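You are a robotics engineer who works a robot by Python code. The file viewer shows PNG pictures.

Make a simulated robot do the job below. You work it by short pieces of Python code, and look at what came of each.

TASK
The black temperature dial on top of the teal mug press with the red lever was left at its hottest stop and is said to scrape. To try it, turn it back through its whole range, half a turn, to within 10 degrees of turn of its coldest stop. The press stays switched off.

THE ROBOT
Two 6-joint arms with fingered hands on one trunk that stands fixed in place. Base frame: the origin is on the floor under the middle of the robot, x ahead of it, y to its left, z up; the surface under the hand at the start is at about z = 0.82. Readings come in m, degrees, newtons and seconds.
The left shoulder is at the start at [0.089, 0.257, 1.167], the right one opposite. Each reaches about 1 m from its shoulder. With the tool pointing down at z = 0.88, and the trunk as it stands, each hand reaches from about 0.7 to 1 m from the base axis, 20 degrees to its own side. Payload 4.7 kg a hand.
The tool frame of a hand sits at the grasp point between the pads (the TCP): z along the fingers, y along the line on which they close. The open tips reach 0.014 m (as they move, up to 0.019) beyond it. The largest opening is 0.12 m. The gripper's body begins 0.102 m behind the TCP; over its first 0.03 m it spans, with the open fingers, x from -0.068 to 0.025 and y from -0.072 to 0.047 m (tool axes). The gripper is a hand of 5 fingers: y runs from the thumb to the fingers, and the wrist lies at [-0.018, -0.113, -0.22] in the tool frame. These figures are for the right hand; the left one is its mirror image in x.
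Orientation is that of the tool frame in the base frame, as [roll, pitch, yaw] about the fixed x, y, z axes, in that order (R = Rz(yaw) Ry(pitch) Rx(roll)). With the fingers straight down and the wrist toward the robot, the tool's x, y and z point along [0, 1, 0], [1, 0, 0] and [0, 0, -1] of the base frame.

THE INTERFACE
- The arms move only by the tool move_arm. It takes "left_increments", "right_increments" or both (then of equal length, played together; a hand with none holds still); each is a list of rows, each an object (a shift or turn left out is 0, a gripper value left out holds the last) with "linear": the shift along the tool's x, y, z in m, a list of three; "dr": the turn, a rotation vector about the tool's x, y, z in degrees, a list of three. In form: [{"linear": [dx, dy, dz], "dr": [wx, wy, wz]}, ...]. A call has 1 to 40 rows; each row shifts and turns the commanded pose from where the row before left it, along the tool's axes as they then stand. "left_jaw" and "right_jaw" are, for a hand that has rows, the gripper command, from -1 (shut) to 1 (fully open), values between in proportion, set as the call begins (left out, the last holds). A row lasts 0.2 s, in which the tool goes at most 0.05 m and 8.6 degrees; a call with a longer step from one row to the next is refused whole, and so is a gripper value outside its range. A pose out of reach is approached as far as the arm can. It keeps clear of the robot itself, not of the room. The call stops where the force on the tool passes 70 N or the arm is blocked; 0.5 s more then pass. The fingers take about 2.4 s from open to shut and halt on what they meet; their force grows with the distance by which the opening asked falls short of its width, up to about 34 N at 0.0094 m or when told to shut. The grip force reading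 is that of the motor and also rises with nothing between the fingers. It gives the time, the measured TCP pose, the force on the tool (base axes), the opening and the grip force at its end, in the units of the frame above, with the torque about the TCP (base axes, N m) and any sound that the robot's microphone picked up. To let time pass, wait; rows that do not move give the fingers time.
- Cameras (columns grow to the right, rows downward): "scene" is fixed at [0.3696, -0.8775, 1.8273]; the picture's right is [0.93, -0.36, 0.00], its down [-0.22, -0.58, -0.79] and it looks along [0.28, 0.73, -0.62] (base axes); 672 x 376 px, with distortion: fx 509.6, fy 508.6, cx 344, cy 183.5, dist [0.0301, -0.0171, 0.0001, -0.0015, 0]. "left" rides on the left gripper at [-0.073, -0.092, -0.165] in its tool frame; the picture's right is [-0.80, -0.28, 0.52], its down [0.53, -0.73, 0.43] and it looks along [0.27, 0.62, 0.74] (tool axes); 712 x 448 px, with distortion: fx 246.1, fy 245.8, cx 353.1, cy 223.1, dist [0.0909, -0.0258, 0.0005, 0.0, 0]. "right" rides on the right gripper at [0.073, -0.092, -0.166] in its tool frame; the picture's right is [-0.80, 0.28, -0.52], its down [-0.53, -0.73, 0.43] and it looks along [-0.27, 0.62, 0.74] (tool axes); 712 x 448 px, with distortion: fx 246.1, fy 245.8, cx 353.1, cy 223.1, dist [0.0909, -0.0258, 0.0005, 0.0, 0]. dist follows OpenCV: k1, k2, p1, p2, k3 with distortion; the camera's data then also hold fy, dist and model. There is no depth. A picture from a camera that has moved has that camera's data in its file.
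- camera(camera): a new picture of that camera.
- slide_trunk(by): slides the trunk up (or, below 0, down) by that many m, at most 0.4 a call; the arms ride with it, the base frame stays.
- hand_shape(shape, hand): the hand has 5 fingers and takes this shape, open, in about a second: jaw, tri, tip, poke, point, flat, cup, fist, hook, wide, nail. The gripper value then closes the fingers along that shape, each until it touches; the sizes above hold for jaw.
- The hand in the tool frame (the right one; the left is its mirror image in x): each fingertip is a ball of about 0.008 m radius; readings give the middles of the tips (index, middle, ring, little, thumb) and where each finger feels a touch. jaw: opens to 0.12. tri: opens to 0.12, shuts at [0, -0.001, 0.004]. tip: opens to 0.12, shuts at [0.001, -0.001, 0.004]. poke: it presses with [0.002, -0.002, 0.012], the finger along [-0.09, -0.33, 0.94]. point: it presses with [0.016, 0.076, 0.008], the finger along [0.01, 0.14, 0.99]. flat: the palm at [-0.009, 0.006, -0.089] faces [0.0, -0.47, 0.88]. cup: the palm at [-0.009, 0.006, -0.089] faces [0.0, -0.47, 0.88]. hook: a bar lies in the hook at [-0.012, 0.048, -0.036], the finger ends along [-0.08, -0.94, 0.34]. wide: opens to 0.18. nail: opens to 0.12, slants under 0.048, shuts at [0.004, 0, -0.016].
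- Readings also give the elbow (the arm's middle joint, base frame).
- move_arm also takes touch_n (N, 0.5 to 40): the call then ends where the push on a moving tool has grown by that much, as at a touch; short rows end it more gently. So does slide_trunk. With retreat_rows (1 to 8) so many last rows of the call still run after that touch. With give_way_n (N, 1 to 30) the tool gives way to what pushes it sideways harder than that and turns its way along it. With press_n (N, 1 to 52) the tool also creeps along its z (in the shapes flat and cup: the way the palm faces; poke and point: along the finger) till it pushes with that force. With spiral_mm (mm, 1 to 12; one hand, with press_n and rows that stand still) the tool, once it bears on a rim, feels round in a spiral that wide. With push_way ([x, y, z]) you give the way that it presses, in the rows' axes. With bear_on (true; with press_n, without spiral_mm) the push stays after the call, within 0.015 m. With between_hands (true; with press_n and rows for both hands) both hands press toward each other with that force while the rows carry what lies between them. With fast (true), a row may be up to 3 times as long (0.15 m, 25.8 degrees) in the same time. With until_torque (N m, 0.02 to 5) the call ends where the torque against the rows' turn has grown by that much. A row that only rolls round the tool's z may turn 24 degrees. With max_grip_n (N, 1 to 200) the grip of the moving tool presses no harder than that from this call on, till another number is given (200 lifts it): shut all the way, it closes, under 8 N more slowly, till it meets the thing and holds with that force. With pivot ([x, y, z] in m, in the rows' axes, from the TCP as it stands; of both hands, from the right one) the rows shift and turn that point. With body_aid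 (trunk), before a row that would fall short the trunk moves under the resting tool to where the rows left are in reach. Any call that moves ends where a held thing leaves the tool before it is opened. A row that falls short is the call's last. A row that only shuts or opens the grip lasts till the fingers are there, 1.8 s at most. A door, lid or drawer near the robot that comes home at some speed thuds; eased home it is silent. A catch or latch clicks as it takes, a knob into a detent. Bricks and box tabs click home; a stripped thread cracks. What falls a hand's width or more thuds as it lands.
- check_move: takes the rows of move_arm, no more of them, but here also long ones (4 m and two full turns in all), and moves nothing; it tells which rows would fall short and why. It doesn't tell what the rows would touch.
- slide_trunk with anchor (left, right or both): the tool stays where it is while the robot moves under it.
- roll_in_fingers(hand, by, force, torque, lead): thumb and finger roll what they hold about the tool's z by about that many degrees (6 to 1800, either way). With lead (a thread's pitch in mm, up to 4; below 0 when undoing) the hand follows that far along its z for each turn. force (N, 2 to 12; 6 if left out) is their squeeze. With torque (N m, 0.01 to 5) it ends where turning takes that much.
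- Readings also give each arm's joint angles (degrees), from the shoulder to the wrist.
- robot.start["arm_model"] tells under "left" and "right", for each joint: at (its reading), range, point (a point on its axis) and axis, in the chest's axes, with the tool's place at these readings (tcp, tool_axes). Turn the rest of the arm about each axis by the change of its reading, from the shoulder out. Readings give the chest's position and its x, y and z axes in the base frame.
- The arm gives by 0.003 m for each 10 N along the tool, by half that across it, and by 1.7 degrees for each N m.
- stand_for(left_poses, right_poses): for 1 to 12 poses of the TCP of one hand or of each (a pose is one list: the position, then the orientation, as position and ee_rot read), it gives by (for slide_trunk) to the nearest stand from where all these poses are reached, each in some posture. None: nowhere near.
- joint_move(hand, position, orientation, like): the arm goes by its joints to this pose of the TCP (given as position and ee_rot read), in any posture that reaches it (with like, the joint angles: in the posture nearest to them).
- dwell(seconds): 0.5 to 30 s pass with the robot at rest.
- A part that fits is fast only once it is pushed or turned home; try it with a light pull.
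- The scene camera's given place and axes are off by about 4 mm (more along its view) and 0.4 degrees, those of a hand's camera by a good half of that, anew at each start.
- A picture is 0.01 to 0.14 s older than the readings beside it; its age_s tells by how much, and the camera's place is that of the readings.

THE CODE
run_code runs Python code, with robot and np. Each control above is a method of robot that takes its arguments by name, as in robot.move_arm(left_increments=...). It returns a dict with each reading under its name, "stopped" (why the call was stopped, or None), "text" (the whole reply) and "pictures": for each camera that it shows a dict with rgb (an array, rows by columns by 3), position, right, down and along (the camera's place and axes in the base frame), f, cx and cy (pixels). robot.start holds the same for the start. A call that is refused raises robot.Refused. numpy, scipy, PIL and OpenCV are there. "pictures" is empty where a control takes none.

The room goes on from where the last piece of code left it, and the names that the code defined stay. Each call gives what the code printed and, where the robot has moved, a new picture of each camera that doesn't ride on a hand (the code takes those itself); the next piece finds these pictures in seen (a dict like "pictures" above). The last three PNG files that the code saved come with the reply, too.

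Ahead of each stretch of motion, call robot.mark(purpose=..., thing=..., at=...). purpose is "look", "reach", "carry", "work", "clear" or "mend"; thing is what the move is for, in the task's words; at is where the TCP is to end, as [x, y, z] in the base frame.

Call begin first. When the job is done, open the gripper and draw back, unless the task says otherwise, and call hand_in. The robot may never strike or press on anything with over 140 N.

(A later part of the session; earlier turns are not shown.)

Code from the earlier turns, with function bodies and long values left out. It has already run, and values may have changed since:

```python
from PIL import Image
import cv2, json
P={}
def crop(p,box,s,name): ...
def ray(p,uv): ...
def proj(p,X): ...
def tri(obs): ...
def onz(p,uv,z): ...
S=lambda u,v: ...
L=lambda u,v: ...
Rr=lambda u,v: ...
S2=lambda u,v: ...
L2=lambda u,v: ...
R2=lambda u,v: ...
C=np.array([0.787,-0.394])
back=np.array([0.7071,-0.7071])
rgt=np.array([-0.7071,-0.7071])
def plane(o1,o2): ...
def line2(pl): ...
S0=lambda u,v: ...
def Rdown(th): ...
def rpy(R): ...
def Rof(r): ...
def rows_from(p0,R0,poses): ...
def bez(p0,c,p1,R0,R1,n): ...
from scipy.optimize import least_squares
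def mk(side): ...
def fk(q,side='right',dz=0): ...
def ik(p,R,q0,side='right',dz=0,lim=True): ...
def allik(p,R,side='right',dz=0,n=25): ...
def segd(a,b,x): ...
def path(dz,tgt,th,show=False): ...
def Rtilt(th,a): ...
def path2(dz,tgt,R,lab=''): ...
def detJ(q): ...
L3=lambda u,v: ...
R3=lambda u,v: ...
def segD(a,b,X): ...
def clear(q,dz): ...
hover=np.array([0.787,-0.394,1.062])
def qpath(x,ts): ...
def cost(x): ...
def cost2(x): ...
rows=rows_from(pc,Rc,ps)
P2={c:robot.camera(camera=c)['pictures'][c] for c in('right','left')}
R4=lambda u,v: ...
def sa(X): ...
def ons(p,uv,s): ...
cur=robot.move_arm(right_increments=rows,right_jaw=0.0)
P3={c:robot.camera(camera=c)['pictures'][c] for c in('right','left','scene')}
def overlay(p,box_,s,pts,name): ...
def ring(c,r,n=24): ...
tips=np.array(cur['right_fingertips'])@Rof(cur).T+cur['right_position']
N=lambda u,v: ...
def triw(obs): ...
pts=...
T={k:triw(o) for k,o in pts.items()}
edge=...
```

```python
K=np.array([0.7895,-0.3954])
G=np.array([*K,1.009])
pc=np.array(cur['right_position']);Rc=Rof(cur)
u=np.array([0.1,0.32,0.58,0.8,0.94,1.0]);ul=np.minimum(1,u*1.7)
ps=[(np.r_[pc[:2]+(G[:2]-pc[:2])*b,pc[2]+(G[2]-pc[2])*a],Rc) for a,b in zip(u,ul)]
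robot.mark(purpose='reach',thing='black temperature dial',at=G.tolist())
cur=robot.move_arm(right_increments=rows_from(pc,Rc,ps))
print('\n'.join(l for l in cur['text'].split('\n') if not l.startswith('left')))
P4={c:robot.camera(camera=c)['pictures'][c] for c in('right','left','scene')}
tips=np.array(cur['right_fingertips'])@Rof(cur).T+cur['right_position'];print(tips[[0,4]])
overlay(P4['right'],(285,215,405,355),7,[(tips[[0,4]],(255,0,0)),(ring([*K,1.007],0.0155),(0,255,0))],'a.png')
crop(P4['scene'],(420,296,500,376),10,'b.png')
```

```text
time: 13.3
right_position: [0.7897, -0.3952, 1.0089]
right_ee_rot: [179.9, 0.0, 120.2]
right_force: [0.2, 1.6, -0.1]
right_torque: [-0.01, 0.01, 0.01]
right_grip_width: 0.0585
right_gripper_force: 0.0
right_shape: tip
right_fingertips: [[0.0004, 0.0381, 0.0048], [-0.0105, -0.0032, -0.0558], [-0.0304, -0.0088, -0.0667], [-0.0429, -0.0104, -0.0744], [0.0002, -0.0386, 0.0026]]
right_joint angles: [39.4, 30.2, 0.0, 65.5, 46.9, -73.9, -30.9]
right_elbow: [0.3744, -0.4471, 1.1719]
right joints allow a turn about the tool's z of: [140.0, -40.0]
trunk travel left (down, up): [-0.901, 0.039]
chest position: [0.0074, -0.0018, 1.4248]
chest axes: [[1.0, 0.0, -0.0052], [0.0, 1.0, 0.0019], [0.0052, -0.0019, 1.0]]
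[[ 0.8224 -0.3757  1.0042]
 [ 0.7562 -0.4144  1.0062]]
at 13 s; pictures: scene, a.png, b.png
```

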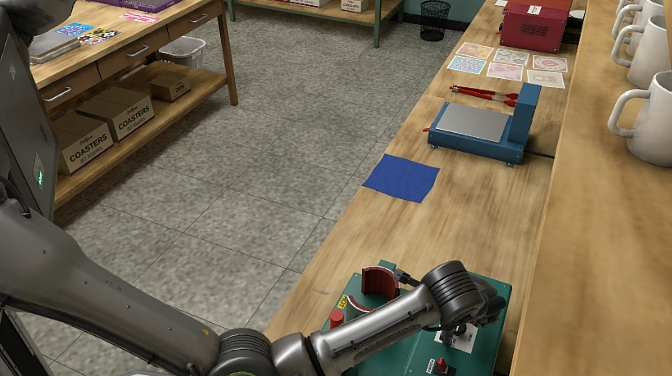

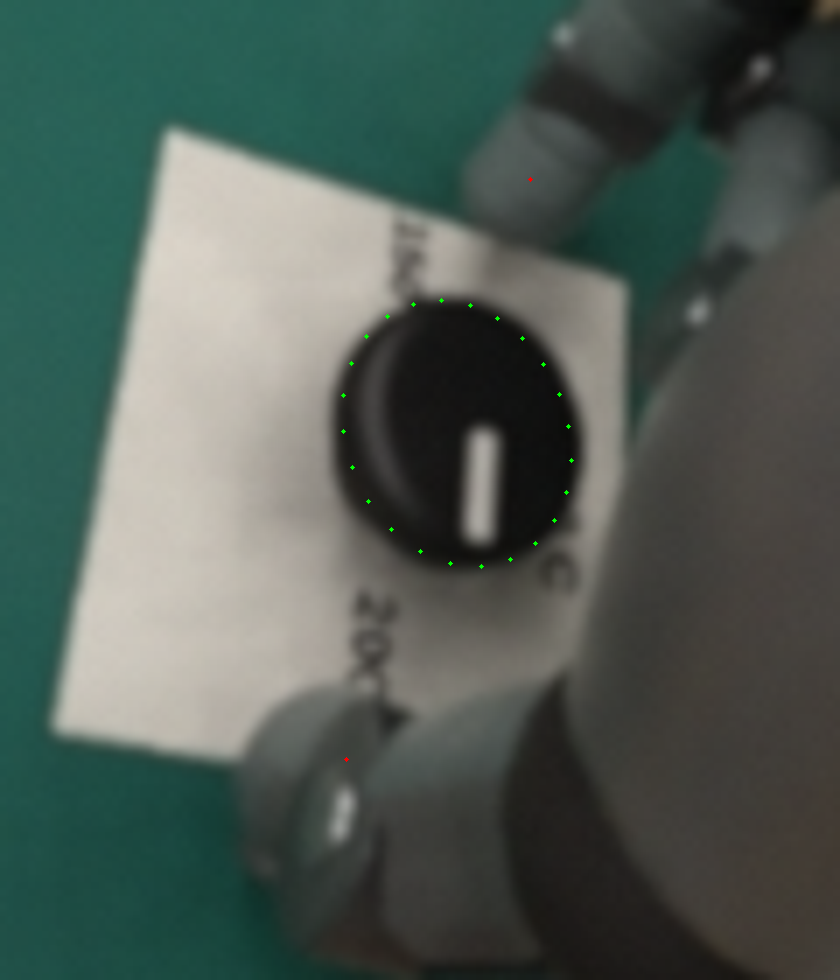

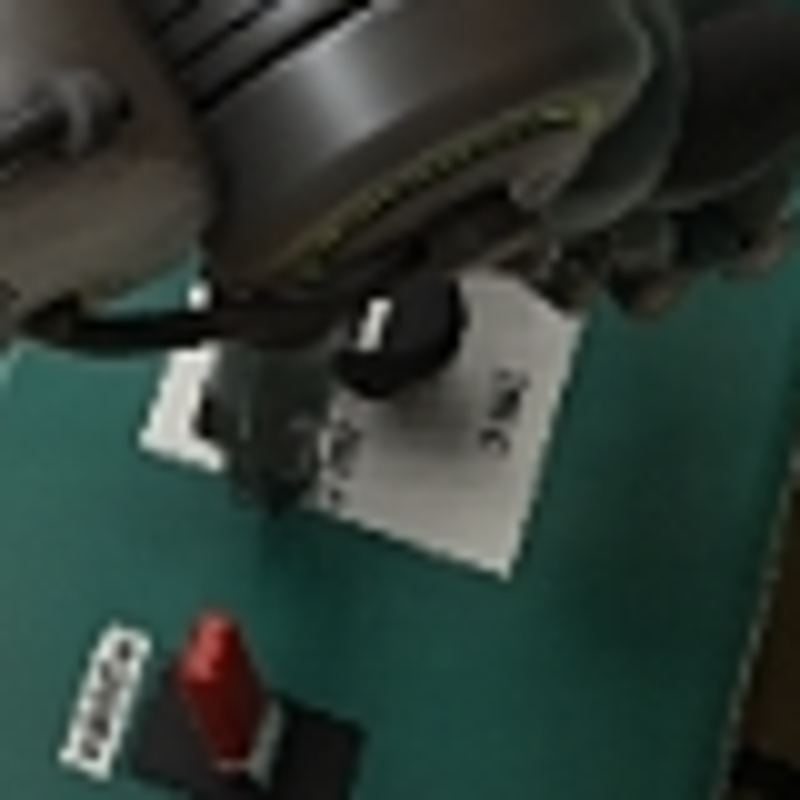

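```python
def show(r): print('\n'.join(l for l in r['text'].split('\n') if not l.startswith(('left','chest','trunk'))))
def pointer(p,z=1.0125,name=None):
    # top view of the knob's top plane, 0.1 mm a pixel; up = back of the press
    g=np.arange(-400,401)*1e-4;A,B=np.meshgrid(g,-g)
    X=np.c_[K+A.reshape(-1,1)*rgt+B.reshape(-1,1)*back,np.full(A.size,z)]
    uv=proj(p,X).reshape(*A.shape,2).astype(np.float32)
    im=cv2.remap(p['rgb'],uv[...,0],uv[...,1],cv2.INTER_CUBIC)
    gr=im.mean(2);m=(np.hypot(A,B)<0.0135)&(gr>0.5*gr[np.hypot(A,B)<0.013].max()+10)
    n,lab,stt,cen=cv2.connectedComponentsWithStats(m.astype(np.uint8));i=1+np.argmax(stt[1:,4])
    xy=np.c_[A[lab==i],B[lab==i]];c=xy.mean(0);w,v=np.linalg.eigh(np.cov(xy.T));d=v[:,1]*np.sign(v[:,1]@c)
    if name: Image.fromarray(im).save(name)
    return np.degrees(np.arctan2(d[1],d[0])).round(1),c
print('before',pointer(P3['right']),pointer(P4['right']))
robot.mark(purpose='work',thing='black temperature dial',at=G.tolist())
cur=robot.roll_in_fingers(hand='right',by=-180,force=6,torque=0.12)
show(cur)
P5={c:robot.camera(camera=c)['pictures'][c] for c in('right','left','scene')}
crop(P5['right'],(285,215,405,355),7,'a.png')
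print('after',pointer(P5['right'],name='b.png'))
```

```text
before (np.float64(-0.6), array([0.0074, 0.0007])) (np.float64(0.1), array([ 0.0078, -0.    ]))
time: 37.0
right_position: [0.7892, -0.3937, 1.0078]
right_ee_rot: [-179.5, 0.1, 120.3]
right_force: [-0.1, 1.4, -0.9]
right_torque: [-0.01, 0.0, -0.04]
right_grip_width: 0.0493
right_gripper_force: 0.1
right_shape: tip
right_fingertips: [[0.0005, 0.0328, 0.0047], [-0.0109, -0.0049, -0.0576], [-0.0304, -0.0088, -0.0667], [-0.0437, -0.0103, -0.0732], [0.0001, -0.0339, 0.0028]]
right_joint angles: [39.6, 30.0, 0.0, 65.2, 46.4, -74.3, -31.0]
right_elbow: [0.373, -0.4448, 1.1747]
heard: click, click
fingers rolled: -170.0
strokes: 5
stopped: the twist at the wrist rose to the torque asked for
after (np.float64(179.7), array([-0.0064,  0.0003]))
at 37 s; pictures: scene, a.png, b.png
```

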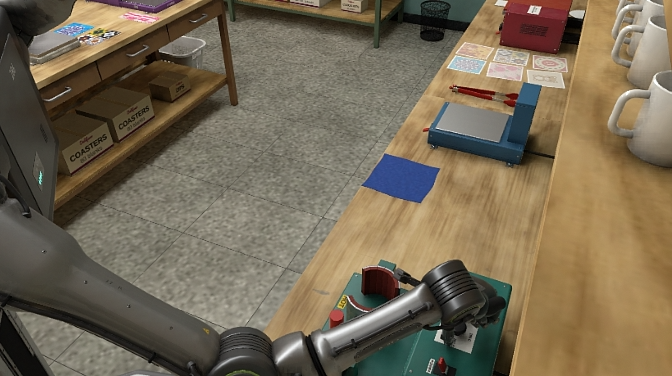

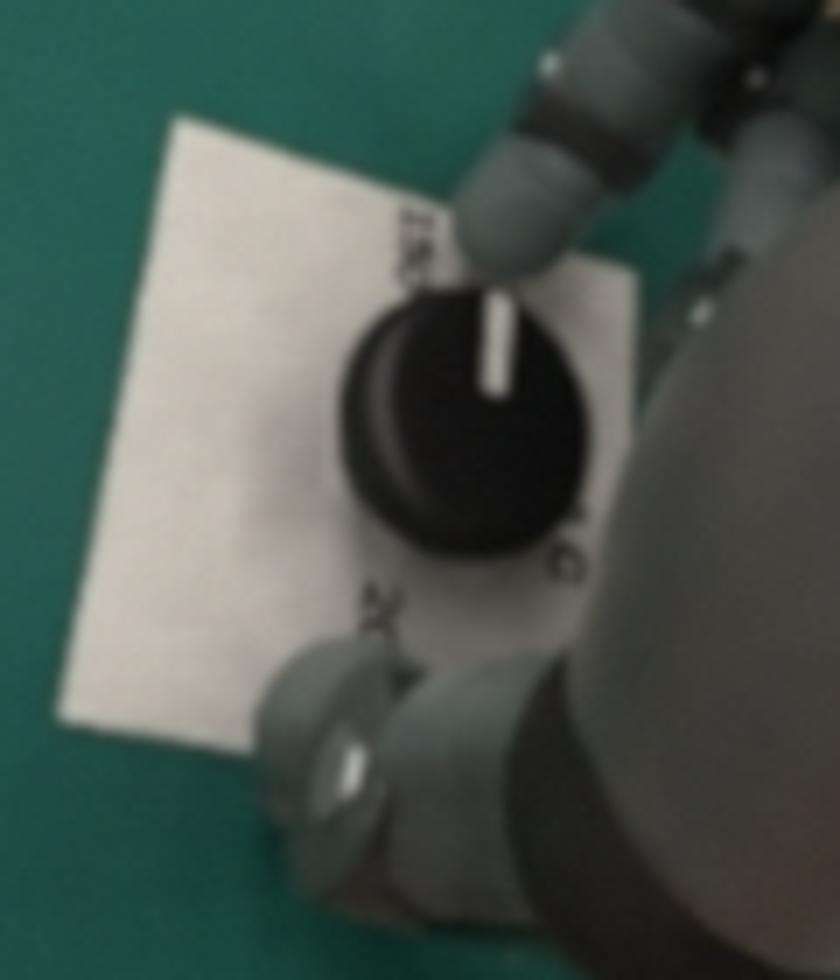

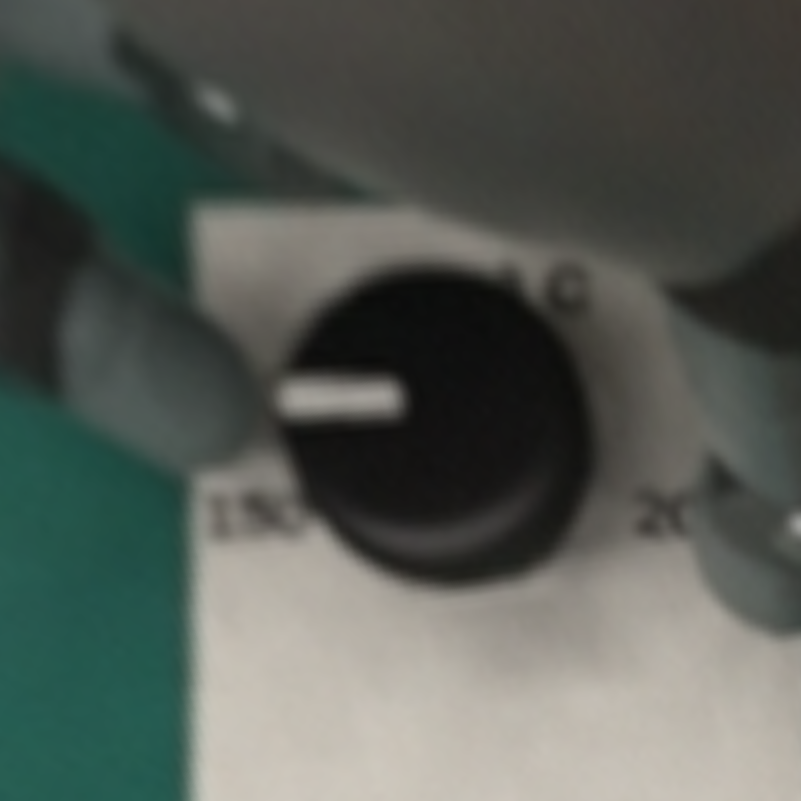

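```python
pc=np.array(cur['right_position']);Rc=Rof(cur)
E=np.array([0.725,-0.325,1.16])
ps=bez(pc,pc+[0,0,0.11],E,Rc,Rc,9)
rows=rows_from(pc,Rc,ps)
q=np.array(cur['right_joint angles'])
for p,R in ps:
    q,e=ik(p,R,q,dz=0.29);c=clear(q,0.29);print(p,c['hand_lever'],c['lever'],c['mug'],c['shelf_h'],c['shelf_w'])
t=robot.check_move(right_increments=rows)['text'];print(t.split('\n')[0])
assert t.startswith('every row')
robot.mark(purpose='clear',thing='black temperature dial',at=E.tolist())
cur=robot.move_arm(right_increments=rows,right_jaw=1.0)
show(cur)
P6={c:robot.camera(camera=c)['pictures'][c] for c in('right','left','scene')}
print(pointer(P6['right']),pointer(P6['scene']),pointer(P['scene']))
Image.fromarray(P6['right']['rgb']).resize((1424,896),Image.BICUBIC).save('right.png')
Image.fromarray(np.hstack([np.array(Image.fromarray(p['rgb']).crop((420,296,500,376)).resize((640,640),Image.BICUBIC)) for p in(P['scene'],P6['scene'])])).save('b.png')
Image.fromarray(np.vstack([np.array(Image.fromarray(p['rgb']).crop((490,200,712,448)).resize((666,744),Image.BICUBIC)).transpose(1,0,2) for p in(P2['left'],P6['left'])]).transpose(1,0,2).copy()).save('c.png')
```

```text
[ 0.7891 -0.3936  1.0142] 0.21 0.163 0.166 0.236 0.192
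[ 0.7883 -0.3927  1.0332] 0.212 0.172 0.172 0.217 0.175
[ 0.7841 -0.3883  1.0643] 0.214 0.184 0.181 0.186 0.152
[ 0.7738 -0.3772  1.0992] 0.211 0.196 0.189 0.152 0.136
[ 0.7594 -0.3618  1.1262] 0.202 0.202 0.192 0.131 0.138
[ 0.7454 -0.3468  1.1432] 0.193 0.203 0.191 0.123 0.151
[ 0.7343 -0.335   1.1532] 0.186 0.202 0.19 0.124 0.164
[ 0.7274 -0.3275  1.1584] 0.182 0.201 0.188 0.127 0.173
[ 0.725 -0.325  1.16 ] 0.181 0.201 0.187 0.129 0.176
every row is in reach
time: 39.2
right_position: [0.7237, -0.326, 1.161]
right_ee_rot: [-179.6, 0.1, 120.1]
right_force: [-0.4, 0.8, -0.2]
right_torque: [-0.02, -0.04, -0.01]
right_grip_width: 0.1096
right_gripper_force: 0.0
right_shape: tip
right_fingertips: [[-0.0005, 0.0686, 0.0033], [-0.0109, -0.0049, -0.0576], [-0.0304, -0.0088, -0.0667], [-0.0437, -0.0103, -0.0732], [-0.0007, -0.0687, 0.0015]]
right_joint angles: [41.0, 32.0, 0.0, 94.8, 46.4, -96.4, -9.1]
right_elbow: [0.3799, -0.4553, 1.1856]
right joints allow a turn about the tool's z of: [70.0, -60.0]
(np.float64(172.6), array([-0.008, -0.001])) (np.float64(-133.9), array([-0.0084,  0.008 ])) (np.float64(-132.8), array([-0.0087,  0.008 ]))
at 39 s; pictures: scene, right.png, b.png, c.png
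```

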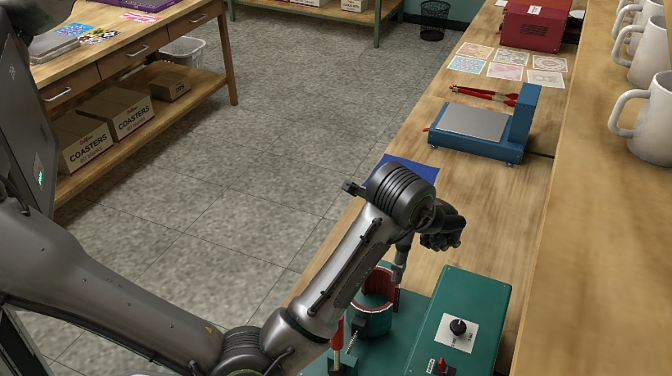

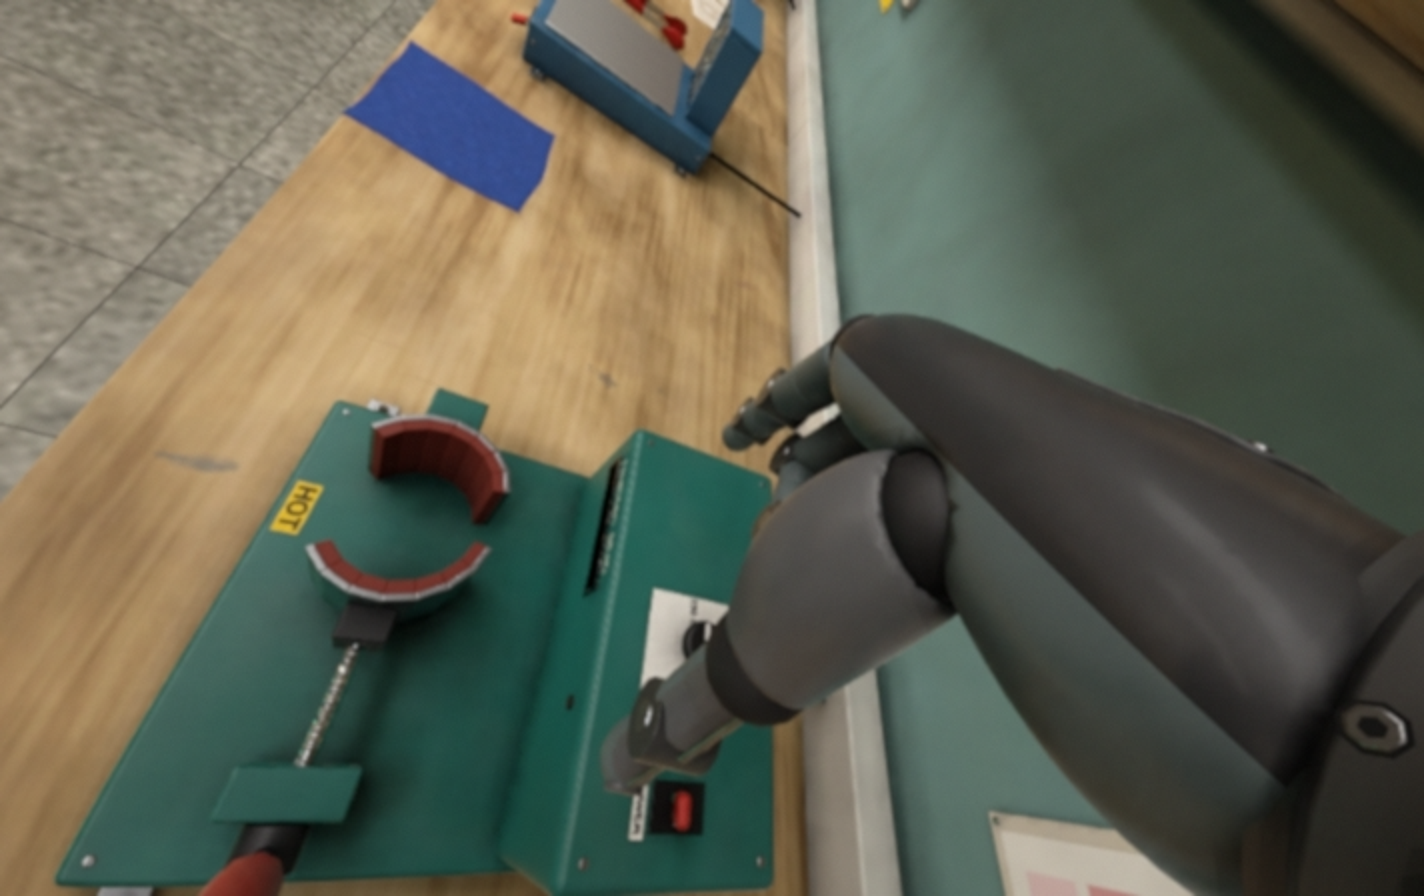

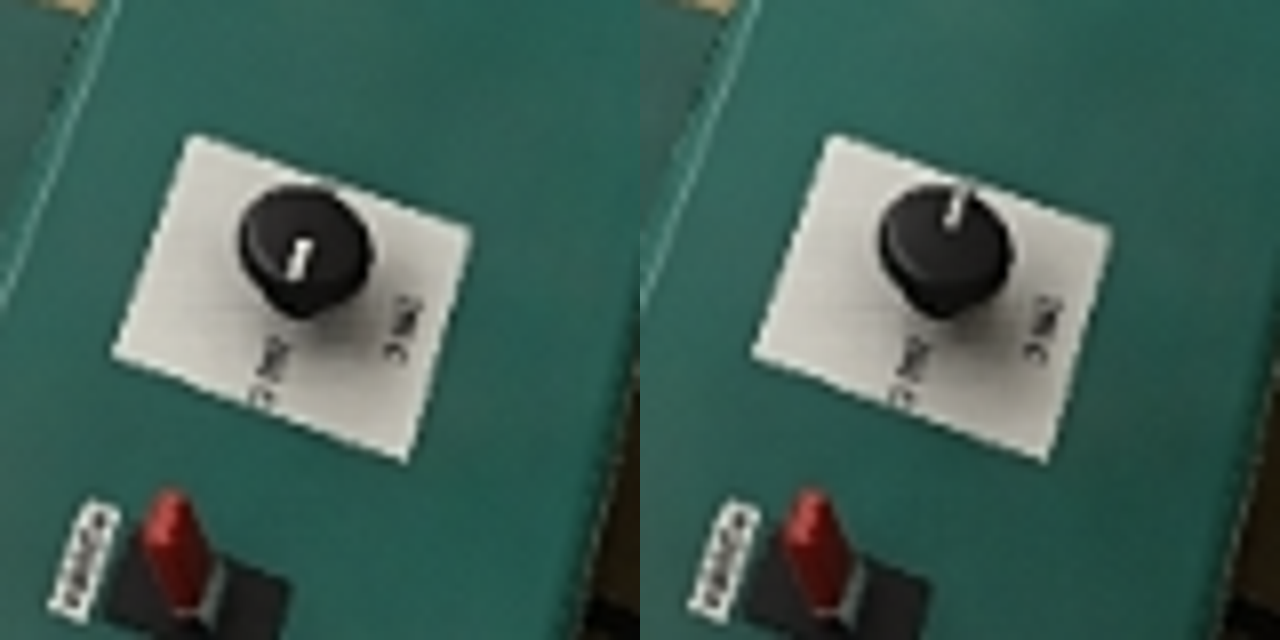

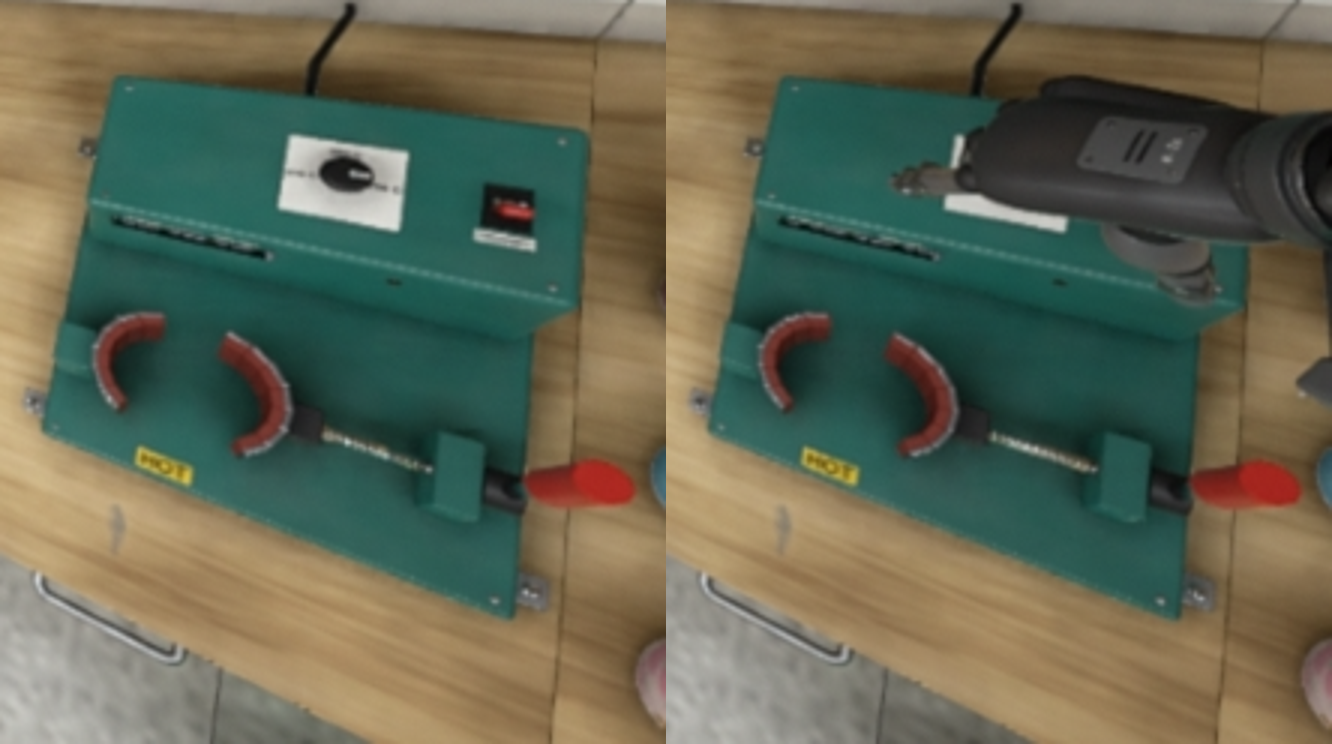

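Request:
hand_in()

```text
Handed in.
```

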